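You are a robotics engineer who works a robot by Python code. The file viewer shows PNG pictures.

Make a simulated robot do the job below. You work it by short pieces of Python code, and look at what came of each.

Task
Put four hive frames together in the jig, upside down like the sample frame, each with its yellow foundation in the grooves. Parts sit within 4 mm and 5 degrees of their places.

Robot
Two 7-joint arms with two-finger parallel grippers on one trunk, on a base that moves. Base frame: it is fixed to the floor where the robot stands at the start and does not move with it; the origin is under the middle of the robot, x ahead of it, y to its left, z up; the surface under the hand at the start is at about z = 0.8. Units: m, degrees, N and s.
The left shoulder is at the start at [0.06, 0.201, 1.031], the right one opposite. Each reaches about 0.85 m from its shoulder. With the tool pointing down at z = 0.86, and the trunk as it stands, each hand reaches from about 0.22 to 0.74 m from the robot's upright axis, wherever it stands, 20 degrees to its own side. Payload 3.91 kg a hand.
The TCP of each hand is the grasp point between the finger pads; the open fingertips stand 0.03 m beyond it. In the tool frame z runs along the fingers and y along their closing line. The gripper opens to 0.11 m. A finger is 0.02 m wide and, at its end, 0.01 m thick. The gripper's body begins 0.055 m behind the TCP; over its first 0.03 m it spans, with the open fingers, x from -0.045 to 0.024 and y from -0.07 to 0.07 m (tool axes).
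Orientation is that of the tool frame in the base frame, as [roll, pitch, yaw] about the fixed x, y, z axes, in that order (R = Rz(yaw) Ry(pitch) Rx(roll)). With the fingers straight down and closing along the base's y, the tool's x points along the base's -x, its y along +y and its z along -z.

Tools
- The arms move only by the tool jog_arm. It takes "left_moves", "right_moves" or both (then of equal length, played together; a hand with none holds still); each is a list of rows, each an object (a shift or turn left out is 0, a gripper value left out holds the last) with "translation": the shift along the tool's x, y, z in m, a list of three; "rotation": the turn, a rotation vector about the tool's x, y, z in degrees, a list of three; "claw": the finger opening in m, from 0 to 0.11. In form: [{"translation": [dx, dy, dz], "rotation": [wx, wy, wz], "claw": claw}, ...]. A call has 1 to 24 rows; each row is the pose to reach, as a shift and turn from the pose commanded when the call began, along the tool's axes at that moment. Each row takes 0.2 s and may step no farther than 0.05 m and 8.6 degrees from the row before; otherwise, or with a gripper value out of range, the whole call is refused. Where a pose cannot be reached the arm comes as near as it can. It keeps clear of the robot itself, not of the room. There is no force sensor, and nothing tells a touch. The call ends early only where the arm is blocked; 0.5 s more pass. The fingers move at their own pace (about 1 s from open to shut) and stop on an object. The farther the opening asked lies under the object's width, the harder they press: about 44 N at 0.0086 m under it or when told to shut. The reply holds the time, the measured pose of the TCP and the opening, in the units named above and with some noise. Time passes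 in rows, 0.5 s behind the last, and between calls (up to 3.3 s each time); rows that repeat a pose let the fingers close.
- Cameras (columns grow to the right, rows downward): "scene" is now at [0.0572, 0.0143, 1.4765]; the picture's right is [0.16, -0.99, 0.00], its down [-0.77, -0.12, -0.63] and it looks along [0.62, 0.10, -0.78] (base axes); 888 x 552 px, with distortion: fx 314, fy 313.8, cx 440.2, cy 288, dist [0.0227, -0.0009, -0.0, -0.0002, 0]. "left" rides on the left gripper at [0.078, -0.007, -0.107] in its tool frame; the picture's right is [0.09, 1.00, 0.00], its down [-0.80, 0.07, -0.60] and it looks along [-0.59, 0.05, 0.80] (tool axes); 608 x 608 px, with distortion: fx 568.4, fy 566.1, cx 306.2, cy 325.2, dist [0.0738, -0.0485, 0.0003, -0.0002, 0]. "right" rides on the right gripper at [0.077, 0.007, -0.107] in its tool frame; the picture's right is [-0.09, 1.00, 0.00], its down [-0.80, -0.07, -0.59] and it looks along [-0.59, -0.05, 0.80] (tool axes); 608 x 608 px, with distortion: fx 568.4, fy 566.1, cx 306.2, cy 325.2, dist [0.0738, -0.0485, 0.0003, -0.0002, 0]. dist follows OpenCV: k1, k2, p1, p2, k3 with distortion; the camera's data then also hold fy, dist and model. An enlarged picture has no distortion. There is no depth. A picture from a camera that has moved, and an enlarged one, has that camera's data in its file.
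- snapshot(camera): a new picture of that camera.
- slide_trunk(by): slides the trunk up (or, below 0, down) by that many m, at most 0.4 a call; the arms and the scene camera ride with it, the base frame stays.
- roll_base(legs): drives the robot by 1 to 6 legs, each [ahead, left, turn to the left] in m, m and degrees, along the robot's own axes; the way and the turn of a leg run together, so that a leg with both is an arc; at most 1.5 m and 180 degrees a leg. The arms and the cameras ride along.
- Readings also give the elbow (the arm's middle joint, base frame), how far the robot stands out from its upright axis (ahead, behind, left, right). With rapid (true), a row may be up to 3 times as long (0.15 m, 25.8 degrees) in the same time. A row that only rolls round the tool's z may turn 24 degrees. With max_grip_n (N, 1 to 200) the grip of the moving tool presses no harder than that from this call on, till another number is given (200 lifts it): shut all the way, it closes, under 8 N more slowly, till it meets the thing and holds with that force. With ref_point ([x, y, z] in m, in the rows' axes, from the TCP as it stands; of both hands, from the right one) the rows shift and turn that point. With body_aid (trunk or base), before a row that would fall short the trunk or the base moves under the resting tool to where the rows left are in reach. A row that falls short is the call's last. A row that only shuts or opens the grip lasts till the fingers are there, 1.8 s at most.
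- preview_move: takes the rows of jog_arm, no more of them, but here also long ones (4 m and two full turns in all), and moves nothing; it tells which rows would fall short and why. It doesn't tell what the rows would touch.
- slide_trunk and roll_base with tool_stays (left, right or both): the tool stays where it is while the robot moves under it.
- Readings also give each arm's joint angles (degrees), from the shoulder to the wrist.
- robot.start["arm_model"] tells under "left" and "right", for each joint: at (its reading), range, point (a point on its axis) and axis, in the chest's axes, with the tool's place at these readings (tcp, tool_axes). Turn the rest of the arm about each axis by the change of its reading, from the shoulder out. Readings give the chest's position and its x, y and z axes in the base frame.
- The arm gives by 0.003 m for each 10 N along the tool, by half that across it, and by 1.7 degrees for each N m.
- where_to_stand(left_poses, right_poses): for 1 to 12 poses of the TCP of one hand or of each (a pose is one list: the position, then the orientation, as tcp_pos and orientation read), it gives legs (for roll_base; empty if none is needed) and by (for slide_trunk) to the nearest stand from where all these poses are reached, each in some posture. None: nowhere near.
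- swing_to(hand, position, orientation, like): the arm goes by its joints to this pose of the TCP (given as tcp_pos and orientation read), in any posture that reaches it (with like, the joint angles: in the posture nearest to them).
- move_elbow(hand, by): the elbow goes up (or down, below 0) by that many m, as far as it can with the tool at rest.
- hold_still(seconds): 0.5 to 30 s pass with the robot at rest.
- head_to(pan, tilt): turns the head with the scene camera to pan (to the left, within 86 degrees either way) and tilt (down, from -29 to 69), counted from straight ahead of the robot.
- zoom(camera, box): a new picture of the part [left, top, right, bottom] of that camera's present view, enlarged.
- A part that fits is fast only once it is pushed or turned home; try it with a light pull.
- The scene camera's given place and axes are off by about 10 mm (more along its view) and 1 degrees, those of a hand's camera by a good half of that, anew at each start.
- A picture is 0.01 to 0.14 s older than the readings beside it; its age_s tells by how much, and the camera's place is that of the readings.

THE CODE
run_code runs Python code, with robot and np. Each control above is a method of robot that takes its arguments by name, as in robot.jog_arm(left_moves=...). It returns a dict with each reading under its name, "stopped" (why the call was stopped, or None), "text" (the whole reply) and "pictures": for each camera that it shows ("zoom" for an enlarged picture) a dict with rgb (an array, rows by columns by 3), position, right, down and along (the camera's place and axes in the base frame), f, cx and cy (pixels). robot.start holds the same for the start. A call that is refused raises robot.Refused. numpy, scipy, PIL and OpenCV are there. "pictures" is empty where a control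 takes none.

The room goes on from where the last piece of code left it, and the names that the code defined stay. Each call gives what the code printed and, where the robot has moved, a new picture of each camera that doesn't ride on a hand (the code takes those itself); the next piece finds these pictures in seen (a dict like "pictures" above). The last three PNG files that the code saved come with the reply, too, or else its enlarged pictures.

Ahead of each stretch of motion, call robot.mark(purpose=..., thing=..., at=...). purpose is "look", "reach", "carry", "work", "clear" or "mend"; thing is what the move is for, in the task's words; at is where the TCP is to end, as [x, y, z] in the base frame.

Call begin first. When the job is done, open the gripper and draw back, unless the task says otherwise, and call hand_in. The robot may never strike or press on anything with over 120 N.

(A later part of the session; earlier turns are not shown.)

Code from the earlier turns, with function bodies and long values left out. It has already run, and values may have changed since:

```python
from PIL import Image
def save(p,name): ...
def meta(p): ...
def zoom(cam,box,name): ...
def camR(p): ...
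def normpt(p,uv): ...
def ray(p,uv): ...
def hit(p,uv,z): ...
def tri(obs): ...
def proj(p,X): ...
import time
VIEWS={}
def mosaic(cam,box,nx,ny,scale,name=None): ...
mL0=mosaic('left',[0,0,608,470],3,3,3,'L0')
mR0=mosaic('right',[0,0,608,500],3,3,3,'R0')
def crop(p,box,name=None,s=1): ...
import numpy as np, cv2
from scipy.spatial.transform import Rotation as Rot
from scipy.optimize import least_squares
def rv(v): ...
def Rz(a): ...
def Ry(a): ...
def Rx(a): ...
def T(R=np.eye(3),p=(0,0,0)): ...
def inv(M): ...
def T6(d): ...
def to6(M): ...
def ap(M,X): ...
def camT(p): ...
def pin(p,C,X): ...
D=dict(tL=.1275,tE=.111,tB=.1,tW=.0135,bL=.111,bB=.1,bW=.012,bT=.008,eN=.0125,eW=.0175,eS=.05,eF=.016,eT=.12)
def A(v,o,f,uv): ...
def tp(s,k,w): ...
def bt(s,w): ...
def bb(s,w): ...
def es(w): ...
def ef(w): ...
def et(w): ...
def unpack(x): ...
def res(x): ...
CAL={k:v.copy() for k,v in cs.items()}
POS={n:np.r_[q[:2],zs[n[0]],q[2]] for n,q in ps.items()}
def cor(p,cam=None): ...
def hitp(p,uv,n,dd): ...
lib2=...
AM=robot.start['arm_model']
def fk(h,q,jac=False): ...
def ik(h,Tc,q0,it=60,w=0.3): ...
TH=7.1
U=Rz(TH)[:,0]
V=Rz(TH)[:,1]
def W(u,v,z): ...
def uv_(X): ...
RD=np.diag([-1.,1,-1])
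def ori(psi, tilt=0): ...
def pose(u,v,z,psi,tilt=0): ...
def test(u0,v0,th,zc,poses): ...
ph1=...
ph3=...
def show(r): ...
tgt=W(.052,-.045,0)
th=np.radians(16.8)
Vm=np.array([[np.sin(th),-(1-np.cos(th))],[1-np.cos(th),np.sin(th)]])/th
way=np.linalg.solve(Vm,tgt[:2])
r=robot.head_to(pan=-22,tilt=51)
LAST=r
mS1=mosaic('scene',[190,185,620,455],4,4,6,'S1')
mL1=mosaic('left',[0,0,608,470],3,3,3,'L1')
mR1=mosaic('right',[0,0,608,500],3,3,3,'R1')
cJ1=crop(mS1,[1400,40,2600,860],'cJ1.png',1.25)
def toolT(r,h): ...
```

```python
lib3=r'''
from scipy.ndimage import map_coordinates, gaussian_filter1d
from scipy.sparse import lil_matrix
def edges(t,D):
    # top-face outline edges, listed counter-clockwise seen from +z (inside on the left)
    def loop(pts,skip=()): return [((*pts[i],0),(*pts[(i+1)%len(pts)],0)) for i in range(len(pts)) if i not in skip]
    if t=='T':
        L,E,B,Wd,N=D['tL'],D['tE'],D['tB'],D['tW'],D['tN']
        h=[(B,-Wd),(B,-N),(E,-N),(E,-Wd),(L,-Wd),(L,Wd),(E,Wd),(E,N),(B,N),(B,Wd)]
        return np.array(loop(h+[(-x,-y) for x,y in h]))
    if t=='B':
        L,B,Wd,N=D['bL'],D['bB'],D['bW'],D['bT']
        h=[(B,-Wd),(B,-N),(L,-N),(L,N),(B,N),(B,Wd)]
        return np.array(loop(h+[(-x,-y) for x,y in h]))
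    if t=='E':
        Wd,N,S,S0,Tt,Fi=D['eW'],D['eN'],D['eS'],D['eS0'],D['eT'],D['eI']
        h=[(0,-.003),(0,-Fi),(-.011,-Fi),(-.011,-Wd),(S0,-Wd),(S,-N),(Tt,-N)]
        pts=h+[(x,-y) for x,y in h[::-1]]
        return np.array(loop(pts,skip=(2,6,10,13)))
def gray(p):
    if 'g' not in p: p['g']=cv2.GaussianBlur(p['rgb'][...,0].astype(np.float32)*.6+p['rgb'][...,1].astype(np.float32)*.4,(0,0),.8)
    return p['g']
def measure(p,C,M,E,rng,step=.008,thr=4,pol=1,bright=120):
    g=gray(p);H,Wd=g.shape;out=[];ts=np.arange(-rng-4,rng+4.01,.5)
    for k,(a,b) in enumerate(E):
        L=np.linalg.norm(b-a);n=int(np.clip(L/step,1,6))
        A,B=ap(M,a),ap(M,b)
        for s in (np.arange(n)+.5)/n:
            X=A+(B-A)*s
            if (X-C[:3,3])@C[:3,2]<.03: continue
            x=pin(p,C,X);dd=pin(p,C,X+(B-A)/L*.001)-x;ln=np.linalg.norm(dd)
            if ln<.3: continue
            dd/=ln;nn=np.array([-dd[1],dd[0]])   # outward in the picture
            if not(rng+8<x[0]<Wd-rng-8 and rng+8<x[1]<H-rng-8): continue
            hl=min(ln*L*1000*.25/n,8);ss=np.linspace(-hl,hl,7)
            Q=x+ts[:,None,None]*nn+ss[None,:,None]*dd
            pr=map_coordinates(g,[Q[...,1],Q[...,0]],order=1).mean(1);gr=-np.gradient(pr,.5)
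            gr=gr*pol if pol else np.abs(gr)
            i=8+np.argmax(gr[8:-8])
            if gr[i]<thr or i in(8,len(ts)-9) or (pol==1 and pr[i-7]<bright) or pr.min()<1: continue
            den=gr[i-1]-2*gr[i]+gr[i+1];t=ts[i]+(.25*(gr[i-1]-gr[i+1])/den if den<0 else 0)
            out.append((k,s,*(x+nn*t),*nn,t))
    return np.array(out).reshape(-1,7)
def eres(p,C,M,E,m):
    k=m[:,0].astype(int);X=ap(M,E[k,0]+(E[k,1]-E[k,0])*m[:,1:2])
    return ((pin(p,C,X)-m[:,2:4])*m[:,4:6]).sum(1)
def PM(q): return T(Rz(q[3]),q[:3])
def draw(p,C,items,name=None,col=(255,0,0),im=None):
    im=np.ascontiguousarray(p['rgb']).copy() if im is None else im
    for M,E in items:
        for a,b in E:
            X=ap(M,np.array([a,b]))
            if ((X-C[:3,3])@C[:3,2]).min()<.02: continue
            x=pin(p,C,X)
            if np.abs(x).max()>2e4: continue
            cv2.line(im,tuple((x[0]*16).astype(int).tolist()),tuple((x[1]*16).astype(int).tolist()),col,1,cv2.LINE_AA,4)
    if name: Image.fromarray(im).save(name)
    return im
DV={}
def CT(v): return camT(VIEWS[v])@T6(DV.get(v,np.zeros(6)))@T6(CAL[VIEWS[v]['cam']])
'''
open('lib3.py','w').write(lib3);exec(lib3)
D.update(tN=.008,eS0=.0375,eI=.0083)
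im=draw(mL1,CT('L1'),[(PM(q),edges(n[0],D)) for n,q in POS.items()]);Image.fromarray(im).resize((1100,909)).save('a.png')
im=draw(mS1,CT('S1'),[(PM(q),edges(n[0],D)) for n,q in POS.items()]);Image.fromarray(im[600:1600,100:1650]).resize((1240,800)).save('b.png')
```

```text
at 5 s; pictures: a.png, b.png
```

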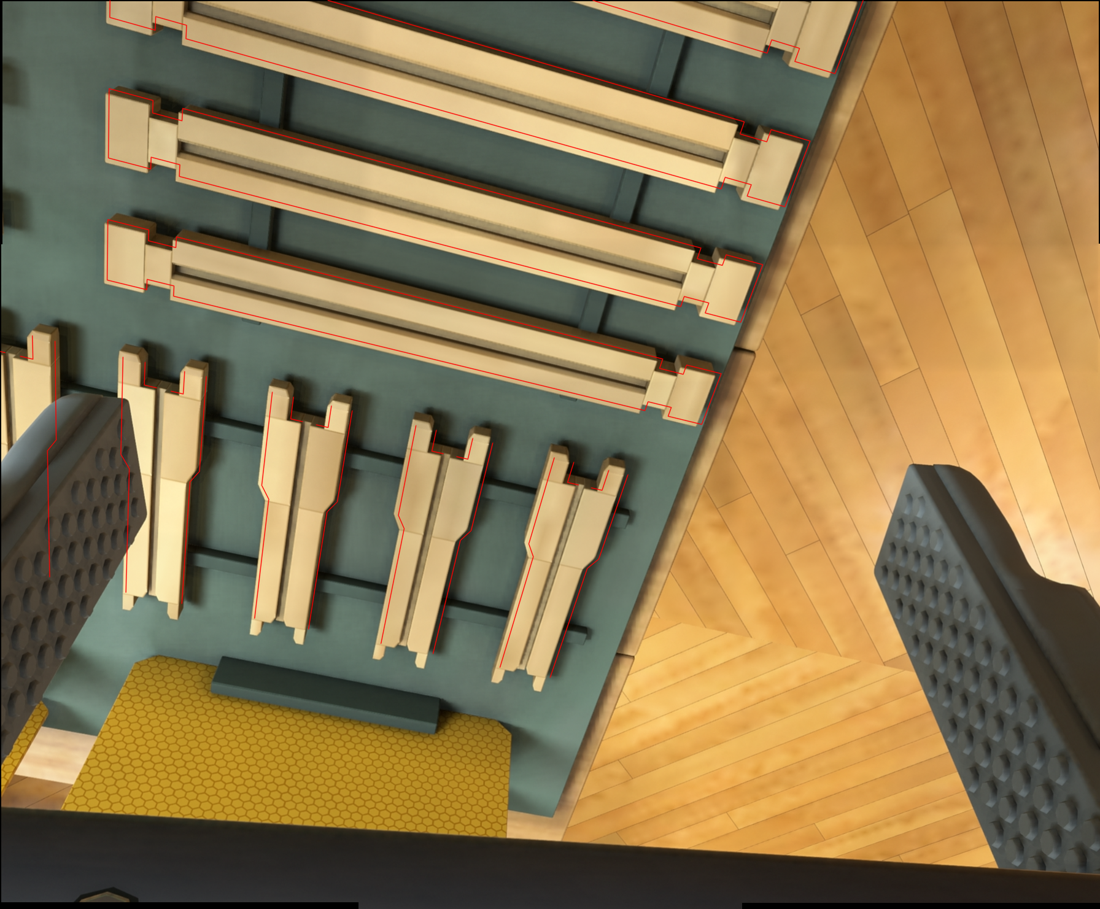

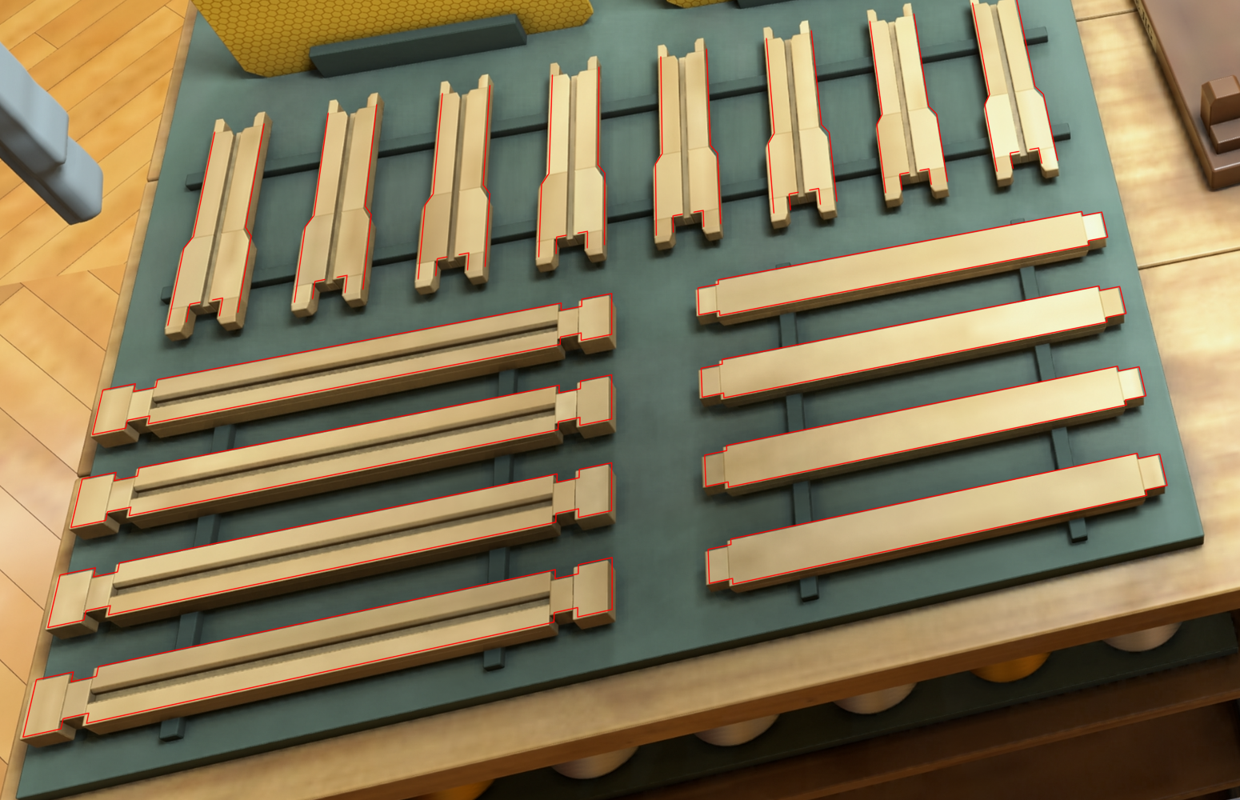

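```python
lib4=r'''
def silh(C,M,E):
    c=ap(inv(M),C[:3,3]);d=E[:,1]-E[:,0];n=np.c_[d[:,1],-d[:,0],0*d[:,0]]
    return ((c-E[:,0])*n).sum(1)<0
def meas2(p,C,M,E,rng,sil=False,**k):
    m=measure(p,C,M,E,rng,**k)
    if sil and len(m): m=m[silh(C,M,E)[m[:,0].astype(int)]]
    return m
def align(v,rngs=(14,8,4)):
    p=VIEWS[v];DV.setdefault(v,np.zeros(6))
    for rng in rngs:
        C=CT(v);ms=[(PM(POS[n]),edges(n[0],D)) for n in VOBJ[v]];ms=[(M,E,meas2(p,C,M,E,rng,sil=rng>5)) for M,E in ms];ms=[a for a in ms if len(a[2])]
        def f(x):
            C=camT(p)@T6(x)@T6(CAL[p['cam']]);return np.r_[np.concatenate([eres(p,C,*a) for a in ms]),x[:3]/.005,x[3:]/.3]
        s=least_squares(f,DV[v],loss='cauchy',f_scale=rng/5,x_scale=[.001]*3+[.1]*3);DV[v]=s.x
    return len(s.fun),np.median(np.abs(s.fun)).round(2),DV[v]
JD=dict(JL=.15,JW=.12,JH=.015,R0=.128,R1=.14,RH=.015,RW=.115,X0=.112,TH=.035,p=.05,top=.009,sw=.0135,eo=.109)
def jpt(nm,J):
    k=nm[0]
    if k=='b': _,sx,sy,f=nm;return (sx*J['JL'],sy*J['JW'],-J['JH']*f)
    if k=='r': _,sx,sy,xx,f=nm;return (sx*J[xx],sy*J['RW'],J['RH']*(1-f))
    _,sx,i,sy,xx=nm; yc=(3-i)*J['p'];h=J['top'] if k=='t' else J['p']/2-J['sw']
    y=yc+sy*h
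    if (i,sy) in((1,1),(5,-1)): y=sy*(J['eo'] if k=='t' else J['RW'])
    return (sx*J[xx],y,J['TH'] if k=='t' else 0)
def BA(views,free_dims=True,sp=.0006,sr=.04,rng=3,verbose=True):
    names=sorted({n for v in views for n in VOBJ[v]}|{'J'});dk=[k for k in D if k!='eF'];jk=list(JD);cams=['scene','left','right']
    MS={v:[(n,meas2(VIEWS[v],CT(v),PM(POS[n]),edges(n[0],D),rng,step=.02)) for n in VOBJ[v]] for v in views}
    MS={v:[a for a in m if len(a[1])] for v,m in MS.items()}
    zk=sorted({n[0] for n in names});z0={n[0]:POS[n][2] for n in names}
    x0=np.r_[[D[k] for k in dk],[JD[k] for k in jk],[z0[k] for k in zk],np.concatenate([CAL[c] for c in cams]),np.concatenate([POS[n][[0,1,3]] for n in names]),np.concatenate([DV.get(v,np.zeros(6)) for v in views])]
    sc=np.r_[[.001]*(len(dk)+len(jk)+len(zk)),([.001]*3+[.1]*3)*3,[.001,.001,.3]*len(names),([.001]*3+[.1]*3)*len(views)]
    def un(x):
        it=iter(x);g=lambda n:np.array([next(it) for _ in range(n)])
        d=dict(zip(dk,g(len(dk))));j=dict(zip(jk,g(len(jk))));z=dict(zip(zk,g(len(zk))));c={k:g(6) for k in cams}
        ps={n:g(3) for n in names};ps={n:np.r_[q[:2],z[n[0]],q[2]] for n,q in ps.items()};return d,j,c,ps,{v:g(6) for v in views}
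    def f(x):
        d,j,c,ps,dv=un(x);Es={t:edges(t,d) for t in 'TBE'};Ms={n:PM(q) for n,q in ps.items()};r=[];pr=[]
        for v in views:
            p=VIEWS[v];C=camT(p)@T6(dv[v])@T6(c[p['cam']])
            for n,m in MS[v]: r.append(eres(p,C,Ms[n],Es[n[0]],m)/1.)
            if v in JOBS:
                X=ap(Ms['J'],np.array([jpt(a,j) for a,_ in JOBS[v]]));r.append(((pin(p,C,X)-np.array([b for _,b in JOBS[v]]))/1.5).ravel())
            pr+=[dv[v][:3]/sp,dv[v][3:]/sr]
        for k in cams:
            s=1 if k=='scene' else .6;pr+=[c[k][:3]/(.007*s),c[k][3:]/(.7*s)]
        pr.append((x-x0)/sc/30)
        r=np.concatenate(r);r=np.sign(r)*np.sqrt(np.log1p(r*r))
        return np.r_[r,np.concatenate(pr)]
    s=least_squares(f,x0,x_scale=sc,diff_step=None,max_nfev=15);d,j,c,ps,dv=un(s.x)
    D.update(d);JD.update(j);CAL.update(c);POS.update(ps);DV.update(dv)
    sd=np.sqrt(np.diag(np.linalg.inv(s.jac.T@s.jac)));i=len(dk)+len(jk)
    if verbose:
        print('n',len(s.fun),'med',np.median(np.abs(s.fun)).round(2),{k:round(float(v)*1000,1) for k,v in d.items()});print({k:round(float(v)*1000,1) for k,v in j.items()})
        print({n[0]:round(float(q[2]),4) for n,q in ps.items()},sd[i:i+len(zk)]);i+=len(zk)
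        for k in cams: print(k,c[k]*[1000,1000,1000,1,1,1],'sd',np.round(sd[i:i+6]*[1000,1000,1000,1,1,1],2));i+=6
        for v in views: print(v,np.round(dv[v]*[1000,1000,1000,1,1,1],2),sum(len(m) for _,m in MS[v]))
'''
open('lib4.py','w').write(lib4);exec(lib4)
TRAY=list(POS);VOBJ={v:list(TRAY) for v in('S0','L0','R0','S1','L1','R1')}
def un1(q): return ((q[0]+.5)/1.25-.5+1400,(q[1]+.5)/1.25-.5+40)
o=[(('b',-1,1,0),(271,966)),(('b',-1,-1,0),(848,813)),(('b',-1,1,1),(271,995)),(('b',-1,-1,1),(836,845)),(('r',-1,1,'R1',0),(279,917)),(('r',-1,-1,'R1',0),(830,777)),(('r',-1,1,'R0',0),(266,897)),(('r',-1,-1,'R0',0),(817,755)),(('r',-1,1,'R1',1),(279,939))]
for i,pts in enumerate([[(265,825),(305,817),(275,855),(313,846)],[(386,795),(434,784),(398,824),(447,812)],[(519,762),(568,750),(533,789),(580,778)],[(647,730),(694,718),(661,757),(707,746)],[(771,698),(807,689),(785,725),(821,716)]]):
    o+=[(('t',-1,i+1,sy,xx),q) for (sy,xx),q in zip([(1,'X0'),(-1,'X0'),(1,'R0'),(-1,'R0')],pts)]
for i,pts in enumerate([[(186,376),(228,366),(195,397),(237,387),(190,460),(246,448)],[(297,350),(340,341),(307,371),(350,361),(303,435),(358,422)],[(410,326),(452,317),(420,346),(462,336),(415,409),(469,396)],[(520,302),(552,295),(530,322),(563,314),(523,386),(564,377)]]):
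    o+=[((k_,1,i+2,sy,xx),q) for (k_,sy,xx),q in zip([('t',1,'R0'),('t',-1,'R0'),('t',1,'X0'),('t',-1,'X0'),('f',1,'X0'),('f',-1,'X0')],pts)]
JOBS={'S1':[(a,un1(b)) for a,b in o]}
JOBS['R0']=[(('b',-1,1,0),(796,820)),(('b',-1,1,1),(803,779)),(('r',-1,1,'R1',0),(786,876)),(('r',-1,1,'R0',0),(801,912)),(('t',-1,1,1,'R0'),(787,972)),(('t',-1,1,1,'X0'),(805,1008)),(('t',-1,1,-1,'X0'),(755,1019)),(('t',-1,2,1,'R0'),(622,1014)),(('t',-1,2,1,'X0'),(640,1049)),(('t',-1,2,-1,'X0'),(573,1065)),(('t',-1,3,1,'R0'),(447,1060)),(('t',-1,3,1,'X0'),(466,1092)),(('t',-1,3,-1,'X0'),(398,1109))]
k=2839/2576
JOBS['S0']=[(a,np.array(b)*k) for a,b in [(('b',-1,1,0),(1458,657)),(('b',-1,-1,0),(1939,632)),(('b',-1,1,1),(1456,677)),(('r',-1,1,'R1',0),(1474,618)),(('r',-1,-1,'R1',0),(1931,601)),(('t',-1,1,1,'X0'),(1470,548)),(('t',-1,1,-1,'X0'),(1507,546)),(('t',-1,2,1,'X0'),(1570,543)),(('t',-1,2,-1,'X0'),(1616,541)),(('t',-1,2,1,'R0'),(1578,564)),(('t',-1,2,-1,'R0'),(1622,562))]]
POS['J']=np.r_[W(.735,-.31,.817),12]
def fj(x):
    j=dict(zip(JD,x[3:]));M=T(Rz(x[2]),[x[0],x[1],.817])
    return np.concatenate([(pin(VIEWS[v],CT(v),ap(M,np.array([jpt(a,j) for a,_ in JOBS[v]])))-np.array([b for _,b in JOBS[v]])).ravel() for v in JOBS])
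for v in VOBJ: print(v,align(v))
s=least_squares(fj,np.r_[POS['J'][[0,1,3]],list(JD.values())],x_scale='jac');POS['J'][[0,1,3]]=s.x[:3];JD.update(dict(zip(JD,s.x[3:])));print(np.std(s.fun))
t=time.time();BA(list(VOBJ),verbose=False);BA(list(VOBJ));print(time.time()-t);print(POS['J'],uv_(POS['J'][:3]))
```

```text
S0 (473, np.float64(0.42), array([ 0.0037,  0.0023,  0.0013,  0.1015, -0.2333,  0.0854]))
L0 (280, np.float64(0.63), array([-0.0006, -0.0012,  0.0002, -0.1577,  0.103 ,  0.0283]))
R0 (124, np.float64(0.51), array([-0.0033,  0.0006,  0.0022,  0.2145,  0.4377,  0.3465]))
S1 (478, np.float64(0.46), array([ 0.0048,  0.0014,  0.0024,  0.0939, -0.2538,  0.1331]))
L1 (227, np.float64(0.54), array([ 0.0008, -0.002 , -0.0026, -0.1838,  0.176 ,  0.0265]))
R1 (216, np.float64(0.64), array([-0.0032, -0.0045,  0.0035, -0.3228,  0.4267,  0.3988]))
2.058653890815162
n 1579 med 0.08 {'tL': 125.9, 'tE': 110.3, 'tB': 99.9, 'tW': 12.5, 'bL': 110.0, 'bB': 99.6, 'bW': 11.0, 'bT': 8.1, 'eN': 13.6, 'eW': 17.6, 'eS': 43.2, 'eT': 117.5, 'tN': 8.1, 'eS0': 36.6, 'eI': 8.2}
{'JL': 149.1, 'JW': 117.0, 'JH': 20.2, 'R0': 127.3, 'R1': 139.3, 'RH': 12.2, 'RW': 111.6, 'X0': 113.6, 'TH': 36.3, 'p': 52.2, 'top': 9.7, 'sw': 14.5, 'eo': 108.6}
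{'B': 0.8331, 'E': 0.8332, 'J': 0.8247, 'T': 0.837} [0.0034 0.0034 0.0039 0.0034]
scene [-8.7233 -5.4268 -1.6721  0.2279 -0.2544  0.2519] sd [1.72 2.26 2.64 0.07 0.14 0.17]
left [ 2.0049  0.7661 -2.4732  0.0427  0.0358 -0.0532] sd [1.97 2.25 2.53 0.09 0.14 0.17]
right [-0.8028 -1.3746  4.1655 -0.0965  0.5827  0.3345] sd [1.94 2.32 2.47 0.11 0.15 0.17]
S0 [-0.1  -0.19  0.15 -0.01  0.01 -0.01] 334
L0 [-0.45  0.19  0.66 -0.01 -0.02 -0.  ] 186
R0 [ 0.32 -0.   -0.2   0.    0.01  0.01] 86
S1 [ 0.03  0.15 -0.16  0.01 -0.01  0.01] 336
L1 [ 0.49 -0.17 -0.71  0.01  0.02  0.  ] 154
R1 [-0.34 -0.03  0.29 -0.   -0.01 -0.  ] 138
14.668660163879395
[ 0.7681 -0.2105  0.8247 11.97  ] [ 0.7362 -0.3038  0.8247]
at 5 s; pictures: none, as the robot has not moved
```

```python
# nominal mounts (mean of camera pose relative to the read TCP, mirrored for symmetry)
def meanT(Ms):
    return T(Rot.from_matrix([M[:3,:3] for M in Ms]).mean().as_matrix(),np.mean([M[:3,3] for M in Ms],0))
MOUNT={h:meanT([inv(toolT(robot.start,h))@camT(a),inv(toolT(LAST,h))@camT(b)]) for h,a,b in (('left',mL0,mL1),('right',mR0,mR1))}
Sy=np.diag([1.,-1,1,1]);Sx=np.diag([-1.,1,1,1])
Mm=meanT([MOUNT['left'],Sy@MOUNT['right']@Sx]);Mm[:3,3]=[.0775,-.007,-.107];print(MOUNT['left'],Sy@MOUNT['right']@Sx,Mm)
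MOUNT={'left':Mm,'right':Sy@Mm@Sx}
def boxE(lo,hi):
    c=np.array([[x,y,z] for x in(lo[0],hi[0]) for y in(lo[1],hi[1]) for z in(lo[2],hi[2])],float)
    return np.array([(c[i],c[j]) for i in range(8) for j in range(i) if bin(i^j).count('1')==1])
def fingE(w): return np.concatenate([boxE((-.01,w/2,-.03),(.01,w/2+.01,.03)),boxE((-.01,-w/2-.01,-.03),(.01,-w/2,.03))])
ims=[]
for h,p,bx in (('left',mL1,[(0,600,400,1000),(1380,700,1780,1100)]),('right',mR1,[(0,700,400,1100),(1380,600,1780,1000)])):
    im=draw(p,MOUNT[h]@T6(CAL[h]),[(np.eye(4),fingE(.11))])
    ims.append(np.hstack([im[b[1]:b[3],b[0]:b[2]] for b in bx]))
im=np.vstack(ims);im=(255*(im/255.)**.7).astype(np.uint8);Image.fromarray(im).resize((1200,1200),Image.BICUBIC).save('a.png')
```

```text
[[ 0.0873 -0.8004 -0.593   0.077 ]
 [ 0.9962  0.0705  0.0515 -0.007 ]
 [ 0.0006 -0.5953  0.8035 -0.1065]
 [ 0.      0.      0.      1.    ]] [[ 0.0883 -0.8017 -0.5911  0.0774]
 [ 0.9961  0.0701  0.0537 -0.0054]
 [-0.0017 -0.5936  0.8048 -0.1083]
 [ 0.      0.      0.      1.    ]] [[ 0.0878 -0.8011 -0.5921  0.0775]
 [ 0.9961  0.0703  0.0526 -0.007 ]
 [-0.0005 -0.5944  0.8042 -0.107 ]
 [ 0.      0.      0.      1.    ]]
at 5 s; pictures: a.png
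```

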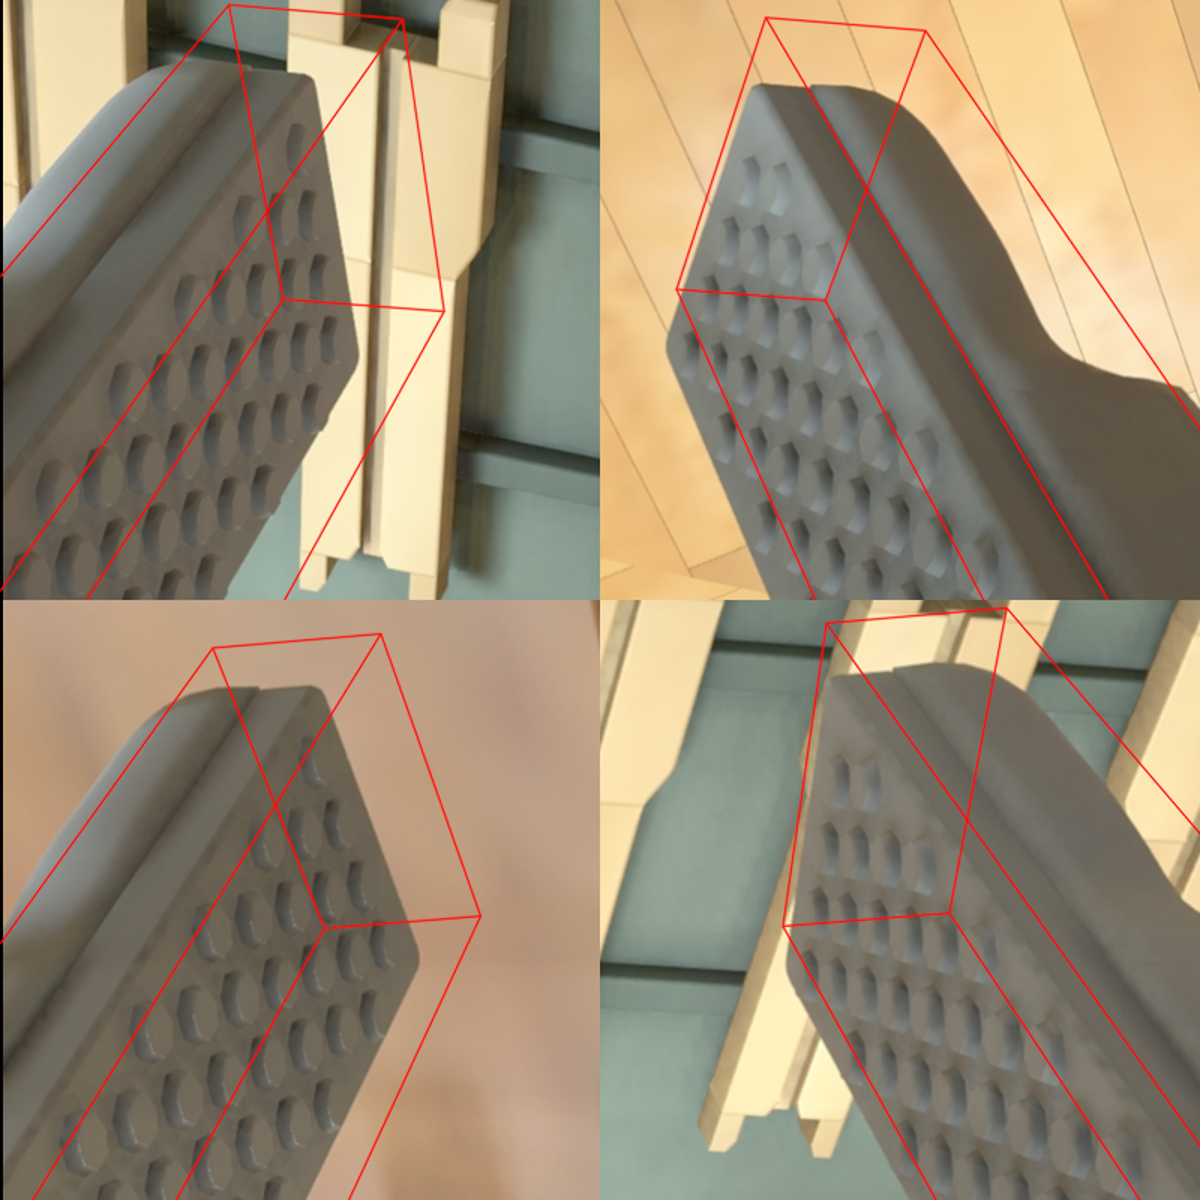

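```python
lib5=r'''
from scipy.spatial.transform import Slerp
CMD={};CLAW={'left':.11,'right':.11};LOG=[]
def lerpT(A,B,s):
    d=Rot.from_matrix(A[:3,:3].T@B[:3,:3]).as_rotvec();return T(A[:3,:3]@rv(d*s),A[:3,3]+(B[:3,3]-A[:3,3])*s)
def dist(A,B): return np.linalg.norm(A[:3,3]-B[:3,3]),np.degrees(Rot.from_matrix(A[:3,:3].T@B[:3,:3]).magnitude())
def wp(M,v=.045,claw=None,r=.04,w=7.8): return dict(T=M,v=v,claw=claw,r=r,w=w)
def plan(h,wps,start=None,nmin=0):
    Ps=[CMD[h] if start is None else start]+[w['T'] for w in wps];n=len(wps);dense=[(Ps[0],0)]
    Ls=[max(dist(Ps[i],Ps[i+1])[0],1e-6) for i in range(n)]
    fin=[0]+[min(.5,wps[i]['r']/Ls[i+1]) for i in range(n-1)];fout=[min(.5,wps[i]['r']/Ls[i]) for i in range(n-1)]+[0]
    for i in range(n):
        for s in np.linspace(fin[i],1-fout[i],30)[1:]: dense.append((lerpT(Ps[i],Ps[i+1],s),i))
        if i<n-1 and fout[i]>0:
            A=lerpT(Ps[i],Ps[i+1],1-fout[i]);B=lerpT(Ps[i+1],Ps[i+2],fin[i+1])
            for s in np.linspace(0,1,21)[1:]: dense.append((lerpT(lerpT(A,Ps[i+1],s),lerpT(Ps[i+1],B,s),s),i+(s>.5)))
    c=[0]
    for (A,_),(B,i) in zip(dense,dense[1:]):
        d,a=dist(A,B);c.append(c[-1]+max(d/wps[i]['v'],a/wps[i]['w'],1e-9))
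    c=np.array(c);N=max(int(np.ceil(c[-1]+.9)),nmin,1)
    st=np.ones(N)
    if N>=3: st[0]=.6;st[-1]=.5
    ss=np.cumsum(st)/st.sum()*c[-1];rows=[]
    for s in ss:
        k=min(max(np.searchsorted(c,s),1),len(c)-1);i=dense[k][1];cl=None
        for w in wps[:i+1]:
            if w['claw'] is not None: cl=w['claw']
        rows.append((lerpT(dense[k-1][0],dense[k][0],min(1,(s-c[k-1])/(c[k]-c[k-1]))),cl))
    return rows
def torows(h,rows):
    out=[];Ci=inv(CMD[h])
    for M,cl in rows:
        d=to6(Ci@M);o={'translation':[round(float(x),5) for x in d[:3]],'rotation':[round(float(x),3) for x in d[3:]]}
        if cl is not None: o['claw']=float(cl)
        out.append(o)
    return out
def pad(R):
    n=max(len(r) for r in R.values());return {h:r+[r[-1]]*(n-len(r)) for h,r in R.items()}
def prev(**R):
    R=pad(R);n=len(next(iter(R.values())));idx=np.unique(np.round(np.linspace(0,n-1,min(n,24))).astype(int))
    return robot.preview_move(**{h+'_moves':torows(h,[r[i] for i in idx]) for h,r in R.items()})['text']
def run(grip=None,quiet=False,**R):
    global LAST
    R=pad(R);n=len(next(iter(R.values())))
    for a in range(0,n,24):
        kw={h+'_moves':torows(h,r[a:a+24]) for h,r in R.items()}
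        if grip: kw['max_grip_n']=grip
        LAST=r=robot.jog_arm(**kw)
        for h,rr in R.items():
            CMD[h]=rr[a:a+24][-1][0]
            for _,cl in rr[a:a+24]:
                if cl is not None: CLAW[h]=cl
        LOG.append(({h:CMD[h].copy() for h in CMD},{k:v for k,v in r.items() if k!='pictures'}))
        extra=[k for k in r if k not in robot.start]
        if r['stopped'] or extra: print('!!',r['stopped'],{k:r[k] for k in extra})
        if r['stopped']: raise RuntimeError('stopped: '+str(r['stopped']))
    if not quiet:
        for h in R:
            M=toolT(r,h);print(h,'t',r['time_s'],'uvz',uv_(M[:3,3]),'err',np.round(uv_(M[:3,3]-CMD[h][:3,3])*1000,1),np.round(to6(inv(CMD[h])@M)[3:],1),'w',r[h+'_width'],r[h+'_joint angles'])
    return r
def go(h,wps,**k): return run(**{h:plan(h,wps)},**k)
def both(L,R,**k):
    n=max(len(plan('left',L)),len(plan('right',R)));return run(left=plan('left',L,nmin=n),right=plan('right',R,nmin=n),**k)
def grip(h,c,f=None,**k): return run(grip=f,**{h:[(CMD[h],c)]},**k)
def up(M,dz): return T(M[:3,:3],M[:3,3]+[0,0,dz])
def sh(M,d): return T(M[:3,:3],M[:3,3]+np.asarray(d,float))
def toolV(v): return camT(VIEWS[v])@inv(MOUNT[VIEWS[v]['cam']])
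VCMD={};VW={}
def look(h,name,box=(0,0,608,480),n=(2,2),scale=2):
    p=mosaic(h,list(box),n[0],n[1],scale,name);VCMD[name]=CMD[h].copy();VW[name]=LAST[h+'_width'];VOBJ[name]=list(TRAY)
    M=toolV(name);print(name,'cam-cmd',np.round(uv_(M[:3,3]-CMD[h][:3,3])*1000,2),np.round(to6(inv(CMD[h])@M)[3:],2));return p
def mark(pu,th,M): robot.mark(purpose=pu,thing=th,at=[round(float(x),3) for x in M[:3,3]])
'''
open('lib5.py','w').write(lib5);exec(lib5)
CMD['left']=toolV('L1');CMD['right']=toolV('R1');VCMD.update(L1=CMD['left'].copy(),R1=CMD['right'].copy())
def topgrasp(n,z): 
    M=PM(POS[n]);X=ap(M,[-.07,0,0]);return T(ori(POS[n][3]-TH),[X[0],X[1],z])
H=topgrasp('T1',.915)
Lw=[wp(pose(.53,.48,1.08,0),claw=.045)];Rw=[wp(up(H,.06),claw=.038),wp(H)]
n=max(len(plan('left',Lw)),len(plan('right',Rw)));print(n,prev(left=plan('left',Lw,nmin=n),right=plan('right',Rw,nmin=n)))
```

```text
13 every row is in reach
at 5 s; pictures: scene
```

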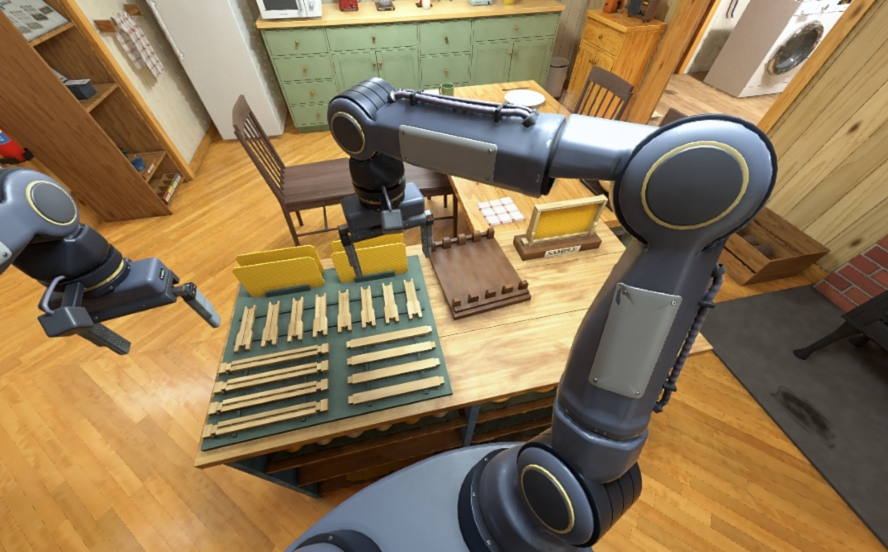

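```python
mark('reach','top bar 1',up(H,-.06))
r=both(Lw,Rw)
p=look('right','R2',n=(3,3),scale=3);q=look('left','L2',n=(3,3),scale=3)
print(align('R2'),align('L2'))
im=draw(p,CT('R2'),[(PM(POS[n]),edges(n[0],D)) for n in TRAY]);Image.fromarray(im).resize((1195,int(im.shape[0]*1195/im.shape[1]))).save('a.png')
```

```text
!! None {"left joints allow a turn about the tool's z of": [150.0, -210.0], "right joints allow a turn about the tool's z of": [240.0, -180.0]}
left t 8.3 uvz [0.5291 0.4809 1.0808] err [-0.9  0.9  0.8] [-0.2  0.  -0.1] w 0.0453 [16.5, 37.5, -1.5, 52.8, -18.6, 83.6, -26.0]
right t 8.3 uvz [0.4071 0.1919 0.9141] err [ 0.2  1.7 -0.9] [ 0.1 -0.2 -0.1] w 0.0378 [-26.5, 69.8, 35.4, 80.1, -53.3, 65.5, 0.9]
R2 cam-cmd [0.61 1.83 0.75] [-0.04 -0.19 -0.  ]
L2 cam-cmd [-0.91  0.16  0.03] [-0.19  0.14 -0.17]
(38, np.float64(0.22), array([-0.0001,  0.0001, -0.    ,  0.1713,  0.0184, -0.0327])) (63, np.float64(0.12), array([ 0.0003,  0.0013, -0.0002, -0.0101, -0.0582,  0.0866]))
at 8 s; pictures: scene, a.png
```

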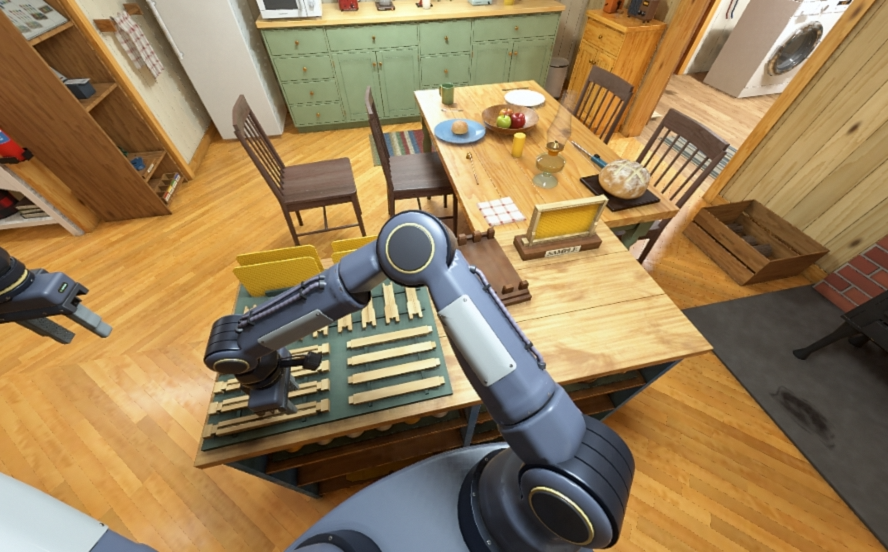

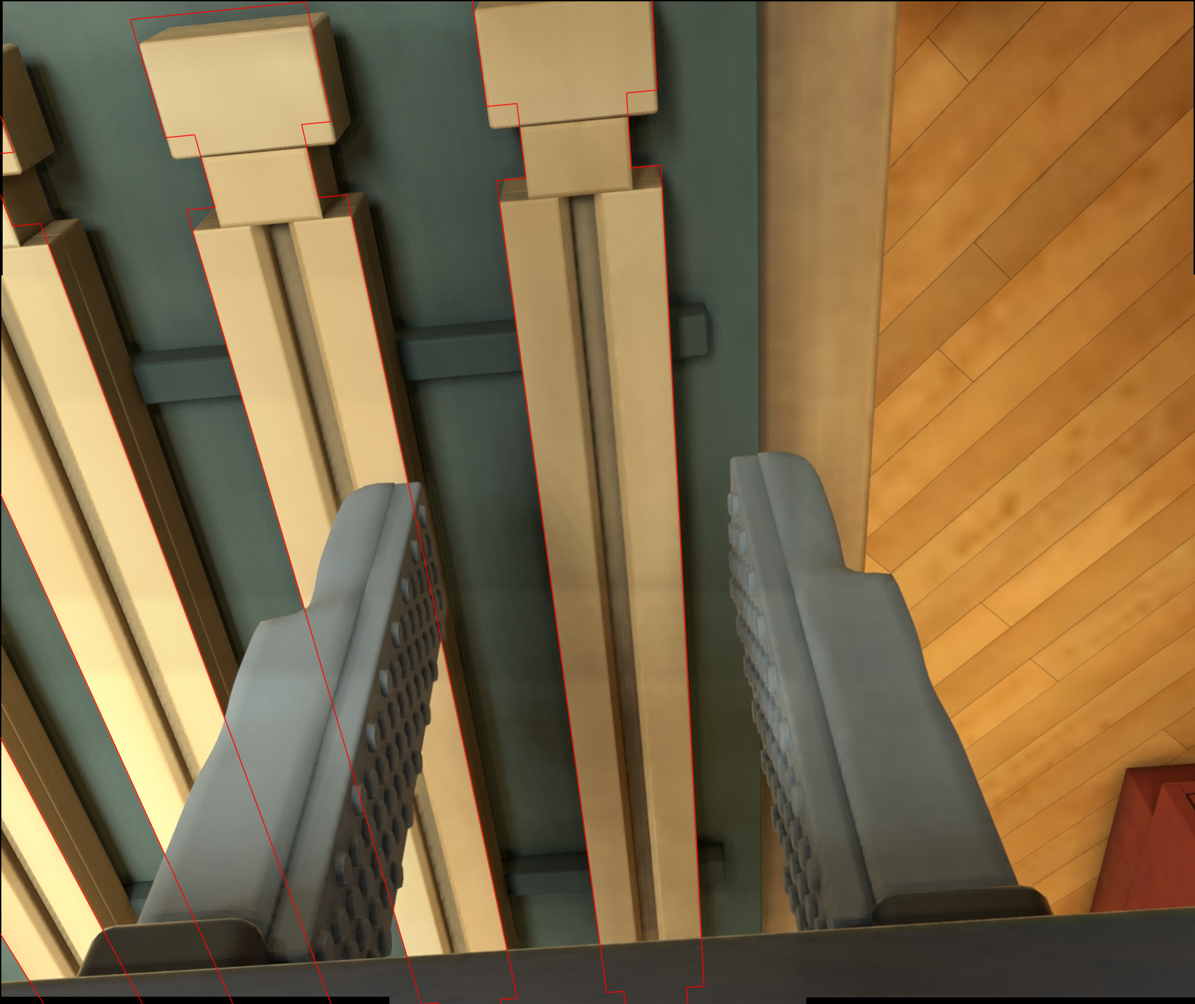

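```python
def tiles(specs,name,s=3,half=(100,60),cols=2,gam=.7):
    ims=[]
    for v,(x,y) in specs:
        im=VIEWS[v]['rgb'][y-half[1]:y+half[1],x-half[0]:x+half[0]];im=cv2.resize(im,None,fx=s,fy=s,interpolation=cv2.INTER_CUBIC)
        ims.append((255*(im/255.)**gam).astype(np.uint8))
    Image.fromarray(np.vstack([np.hstack(ims[i:i+cols]) for i in range(0,len(ims),cols)])).save(name)
print(pin(VIEWS['L2'],MOUNT['left']@T6(CAL['left']),[[.01,-.0226,.03],[.01,.0226,.03]]))
tiles([('R1',(180,770)),('R1',(1570,660)),('R2',(600,740)),('R2',(1130,700)),('L1',(180,660)),('L1',(1520,770)),('L2',(550,700)),('L2',(1140,740))],'a.png',half=(100,50))
```

```text
[[ 637.7293  642.1875]
 [1139.7276  682.8961]]
at 8 s; pictures: a.png
```

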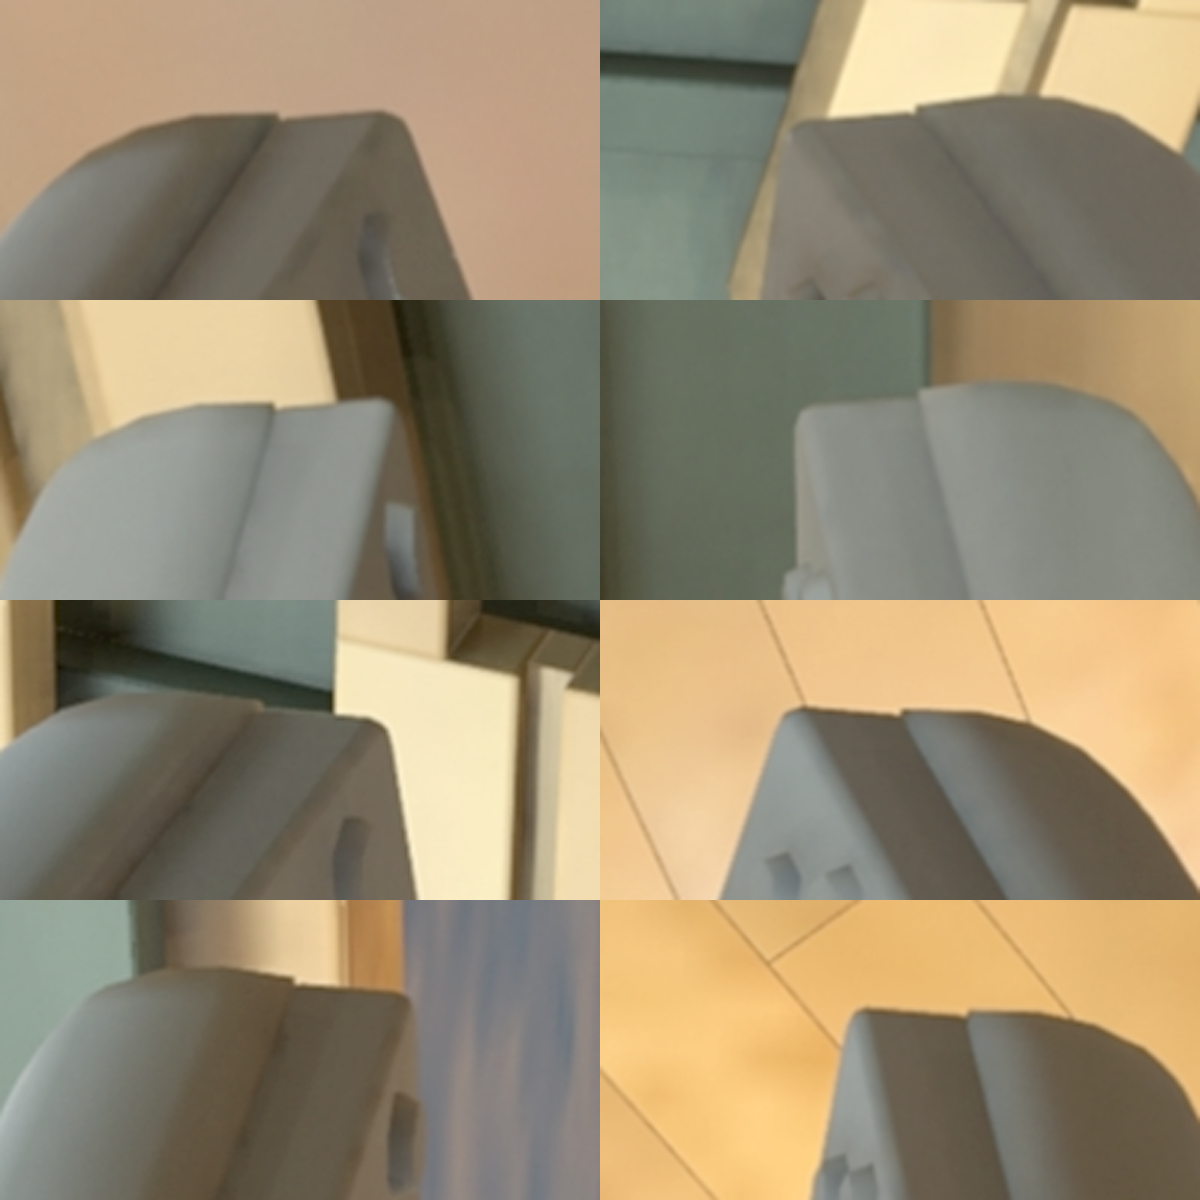

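```python
FOBS=[('R1','s',1,-1,.11,(172.4,757.7)),('R1','s',1,1,.11,(1575.4,645.4)),('R2','s',1,-1,.038,(591,724)),('R2','s',1,1,.038,(1136,680.4)),
('L1','s',1,-1,.11,(167,644)),('L1','s',1,1,.11,(1520,756.4)),('L2','s',1,-1,.045,(547.7,675.7)),('L2','s',1,1,.045,(1162.4,726.7)),
('L1','p',1,-1,.11,(209,648)),('L1','p',-1,-1,.11,(240.4,843.7)),('L1','p',1,1,.11,(1484.4,754.4)),('L1','p',-1,1,.11,(1422.4,931)),
('R1','p',1,-1,.11,(213,755)),('R1','p',-1,-1,.11,(281,945)),('R1','p',1,1,.11,(1535,649.7)),('R1','p',-1,1,.11,(1502.4,845))]
D.update(fsx=.0097,fsy=.004,fsz=.03,fpx=.0093,fpy=.0006,fpz=.0297)
src=lib4.replace("        pr.append((x-x0)/sc/30)","""        for v,kk,sx,sy,w,q in FOBS:
            h=VIEWS[v]['cam'];X=(sx*d['f'+kk+'x'],sy*(w/2+d['f'+kk+'y']),d['f'+kk+'z'])
            pr.append((pin(VIEWS[v],MOUNT[h]@T6(c[h]),X)-q)/(1.5 if kk=='s' else 3))
        pr.append([(d['fsx']-.0098)/.0005,(d['fsz']-.0298)/.0005,(d['fpz']-.0297)/.0005])
        pr.append((x-x0)/sc/30)""")
lib4=src;open('lib4.py','w').write(lib4);_JD=dict(JD);exec(lib4);JD.update(_JD)
DV['R2']=np.array([0,-.0035,0,0,0,0]);print(align('R2',(20,10,4)))
vs=['S0','L0','R0','S1','L1','R1','L2','R2']
BA(vs,verbose=False);BA(vs)
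for n in('T1','T4','E1','E8','B1','J'):print(n,uv_(POS[n][:3]),POS[n][3])
for v,kk,sx,sy,w,q in FOBS:
    h=VIEWS[v]['cam'];X=(sx*D['f'+kk+'x'],sy*(w/2+D['f'+kk+'y']),D['f'+kk+'z']);print(v,kk,np.round(pin(VIEWS[v],MOUNT[h]@T6(CAL[h]),X)-q,1),end=';')
```

```text
(50, np.float64(0.3), array([-0.0002, -0.0025, -0.0018,  0.1596, -0.0187, -0.0713]))
n 1725 med 0.09 {'tL': 125.8, 'tE': 110.3, 'tB': 99.8, 'tW': 12.5, 'bL': 110.1, 'bB': 99.6, 'bW': 11.0, 'bT': 8.1, 'eN': 13.6, 'eW': 17.6, 'eS': 42.1, 'eT': 114.6, 'tN': 8.0, 'eS0': 37.6, 'eI': 8.2, 'fsx': 10.0, 'fsy': 4.2, 'fsz': 29.6, 'fpx': 9.8, 'fpy': 0.9, 'fpz': 29.8}
{'JL': 149.1, 'JW': 117.1, 'JH': 20.3, 'R0': 127.2, 'R1': 139.3, 'RH': 12.2, 'RW': 111.6, 'X0': 113.6, 'TH': 36.2, 'p': 52.2, 'top': 9.7, 'sw': 14.6, 'eo': 108.7}
{'B': 0.8286, 'E': 0.8286, 'J': 0.8202, 'T': 0.8325} [0.0008 0.0008 0.002  0.0007]
scene [-10.5805  -2.0936   0.8394   0.1949  -0.2921   0.1506] sd [0.79 0.9  0.9  0.06 0.06 0.05]
left [ 4.9045 -3.1047  1.136   0.0408  0.0268 -0.1743] sd [0.2  0.32 0.55 0.07 0.07 0.04]
right [ 0.704  -4.1186  6.7101  0.0201  0.6688  0.2285] sd [0.19 0.31 0.53 0.07 0.06 0.04]
S0 [-0.19 -0.21  0.26 -0.01  0.01 -0.  ] 334
L0 [-0.76  0.04 -0.2   0.   -0.   -0.  ] 186
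R0 [ 0.43 -0.09  0.06  0.    0.    0.01] 86
S1 [ 0.11  0.2  -0.25  0.01 -0.01  0.  ] 336
L1 [ 0.64 -0.05 -1.08  0.01  0.02  0.  ] 154
R1 [ 0.15  0.18  0.96 -0.02 -0.    0.01] 138
L2 [-0.03  0.33 -0.59 -0.02 -0.03  0.01] 39
R2 [-0.32 -0.88  0.49  0.02  0.01 -0.01] 42
T1 [0.4053 0.2625 0.8325] 97.138749461303
T4 [0.5494 0.2626 0.8325] 97.1731468507389
E1 [0.6064 0.3482 0.8286] 7.141943021815106
E8 [ 0.6069 -0.093   0.8286] 7.143980982165989
B1 [ 0.4055 -0.0177  0.8286] 97.16458217923606
J [ 0.7356 -0.3011  0.8202] 12.09846573099441
R1 s [0.  0.6];R1 s [-0.3 -0.7];R2 s [-2.3  0.7];R2 s [ 2.8 -0.3];L1 s [0.5 0.8];L1 s [ 0.1 -0.8];L2 s [2.3 0.4];L2 s [-2.1 -0.6];L1 p [-0.8  0.9];L1 p [-0.3 -1.3];L1 p [-2.  -1.2];L1 p [0.4 1.4];R1 p [-1.   0.9];R1 p [-0.1 -3.1];R1 p [-1.7 -0.8];R1 p [1.4 3.6];
at 8 s; pictures: none, as the robot has not moved
```

```python
def solve1(v,M,fn,uv):
    s=least_squares(lambda x:pin(VIEWS[v],CT(v),ap(M,fn(x)))-uv,[0.01],x_scale=.001);return round(s.x[0]*1000,1),np.round(s.fun,1)
print('T',solve1('L0',PM(POS['T4']),lambda x:(-D['tL'],D['tW'],-x[0]),(577,501)),solve1('L0',PM(POS['T4']),lambda x:(-D['tB'],D['tW'],-x[0]),(693,496)),solve1('L0',PM(POS['T3']),lambda x:(D['tB'],D['tW'],-x[0]),(1648,236)))
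print('B',solve1('L0',PM(POS['B4']),lambda x:(D['bL'],D['bT'],-x[0]),(385,525)),solve1('L0',PM(POS['B4']),lambda x:(D['bL'],-D['bT'],-x[0]),(397,589)),solve1('L0',PM(POS['B3']),lambda x:(D['bL'],-D['bT'],-x[0]),(349,379)))
print('E',solve1('L0',PM(POS['E3']),lambda x:(0,0,-x[0]),(964,762)),solve1('L0',PM(POS['E2']),lambda x:(0,0,-x[0]),(1221,755)))
def loc(v,n,uv,z=0):
    p=VIEWS[v];C=inv(PM(POS[n]))@CT(v);d=C[:3,:3]@np.array([(uv[0]-p['cx'])/p['f'],(uv[1]-p['cy'])/p['f'],1]);return (C[:3,3]+d*(z-C[2,3])/d[2])*1000
for nm,q in (('body top end',(921,1143)),('b2',(1016,1140)),('prong tip',(922,1168)),('tip2',(1016,1166)),('prong inner',(941,1143)),('pi2',(997,1141)),('tip inner',(936,1168)),('shoulder',(913,934)),('sh0',(896,908)),('groove',(955,860)),('g2',(972,860)),('mouth',(951,1142)),('m2',(981,1141)),('low prong chamfer',(890,741)),('lp',(928,741))): print(nm,loc('L0','E3',q))
for q in ((892,729),(920,729)): print('low tip',loc('L0','E3',q,-.002))
print('T groove',loc('R2','T1',(838,297)),loc('R2','T1',(905,292)),loc('R2','T1',(855,297)),loc('R2','T1',(890,292)))
def trueT(v): h=VIEWS[v]['cam'];return CT(v)@inv(MOUNT[h]@T6(CAL[h]))
for v in('R1','R2','L1','L2'):
    M=trueT(v);print(v,'true-cmd',uv_(M[:3,3]-VCMD[v][:3,3])*1000,to6(inv(VCMD[v])@M)[3:])
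print('bar in tool',to6(inv(trueT('R2'))@PM(POS['T1'])))
```

```text
T (np.float64(13.7), array([-3.1, -1.3])) (np.float64(14.0), array([-2.5, -0.7])) (np.float64(12.2), array([-0.3,  0.4]))
B (np.float64(10.9), array([-2.5, -1.6])) (np.float64(11.3), array([0.9, 0.5])) (np.float64(10.9), array([1.5, 1.3]))
E (np.float64(10.0), array([-2.3,  0.1])) (np.float64(9.5), array([-1.7,  0.5]))
body top end [116.3229 -13.2945  -0.    ]
b2 [116.0378  13.4414   0.    ]
prong tip [125.8989 -13.2747   0.    ]
tip2 [125.9727  13.4943   0.    ]
prong inner [116.5017  -7.6638   0.    ]
pi2 [116.2458   8.1008   0.    ]
tip inner [126.0252  -9.2866   0.    ]
shoulder [ 44.2453 -13.3507   0.    ]
sh0 [ 36.0348 -17.4174   0.    ]
groove [22.0669 -2.221   0.    ]
g2 [22.2039  2.0055  0.    ]
mouth [116.2129  -4.842    0.    ]
m2 [116.103    3.6015   0.    ]
low prong chamfer [-11.9093 -17.0951   0.    ]
lp [-11.6154  -8.0883   0.    ]
low tip [-14.0154 -16.5561  -2.    ]
low tip [-13.7985  -9.9137  -2.    ]
T groove [-99.5744  -3.3361   0.    ] [-99.4548   3.5386   0.    ] [-99.4196  -1.603    0.    ] [-99.5912   2.0108   0.    ]
R1 true-cmd [ 0.7281  0.1993 -0.6431] [-0.0019 -0.0166  0.0115]
R2 true-cmd [ 0.8633  1.3476 -0.1983] [-0.0434 -0.1685 -0.0166]
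L1 true-cmd [-0.8601  0.4936  0.8154] [-0.0194  0.0156 -0.0136]
L2 true-cmd [-0.9571  0.0667  0.7195] [-0.1812  0.1243 -0.144 ]
bar in tool [  -0.0706    0.0025    0.0825   -0.151  -179.8313   -0.0679]
at 8 s; pictures: none, as the robot has not moved
```

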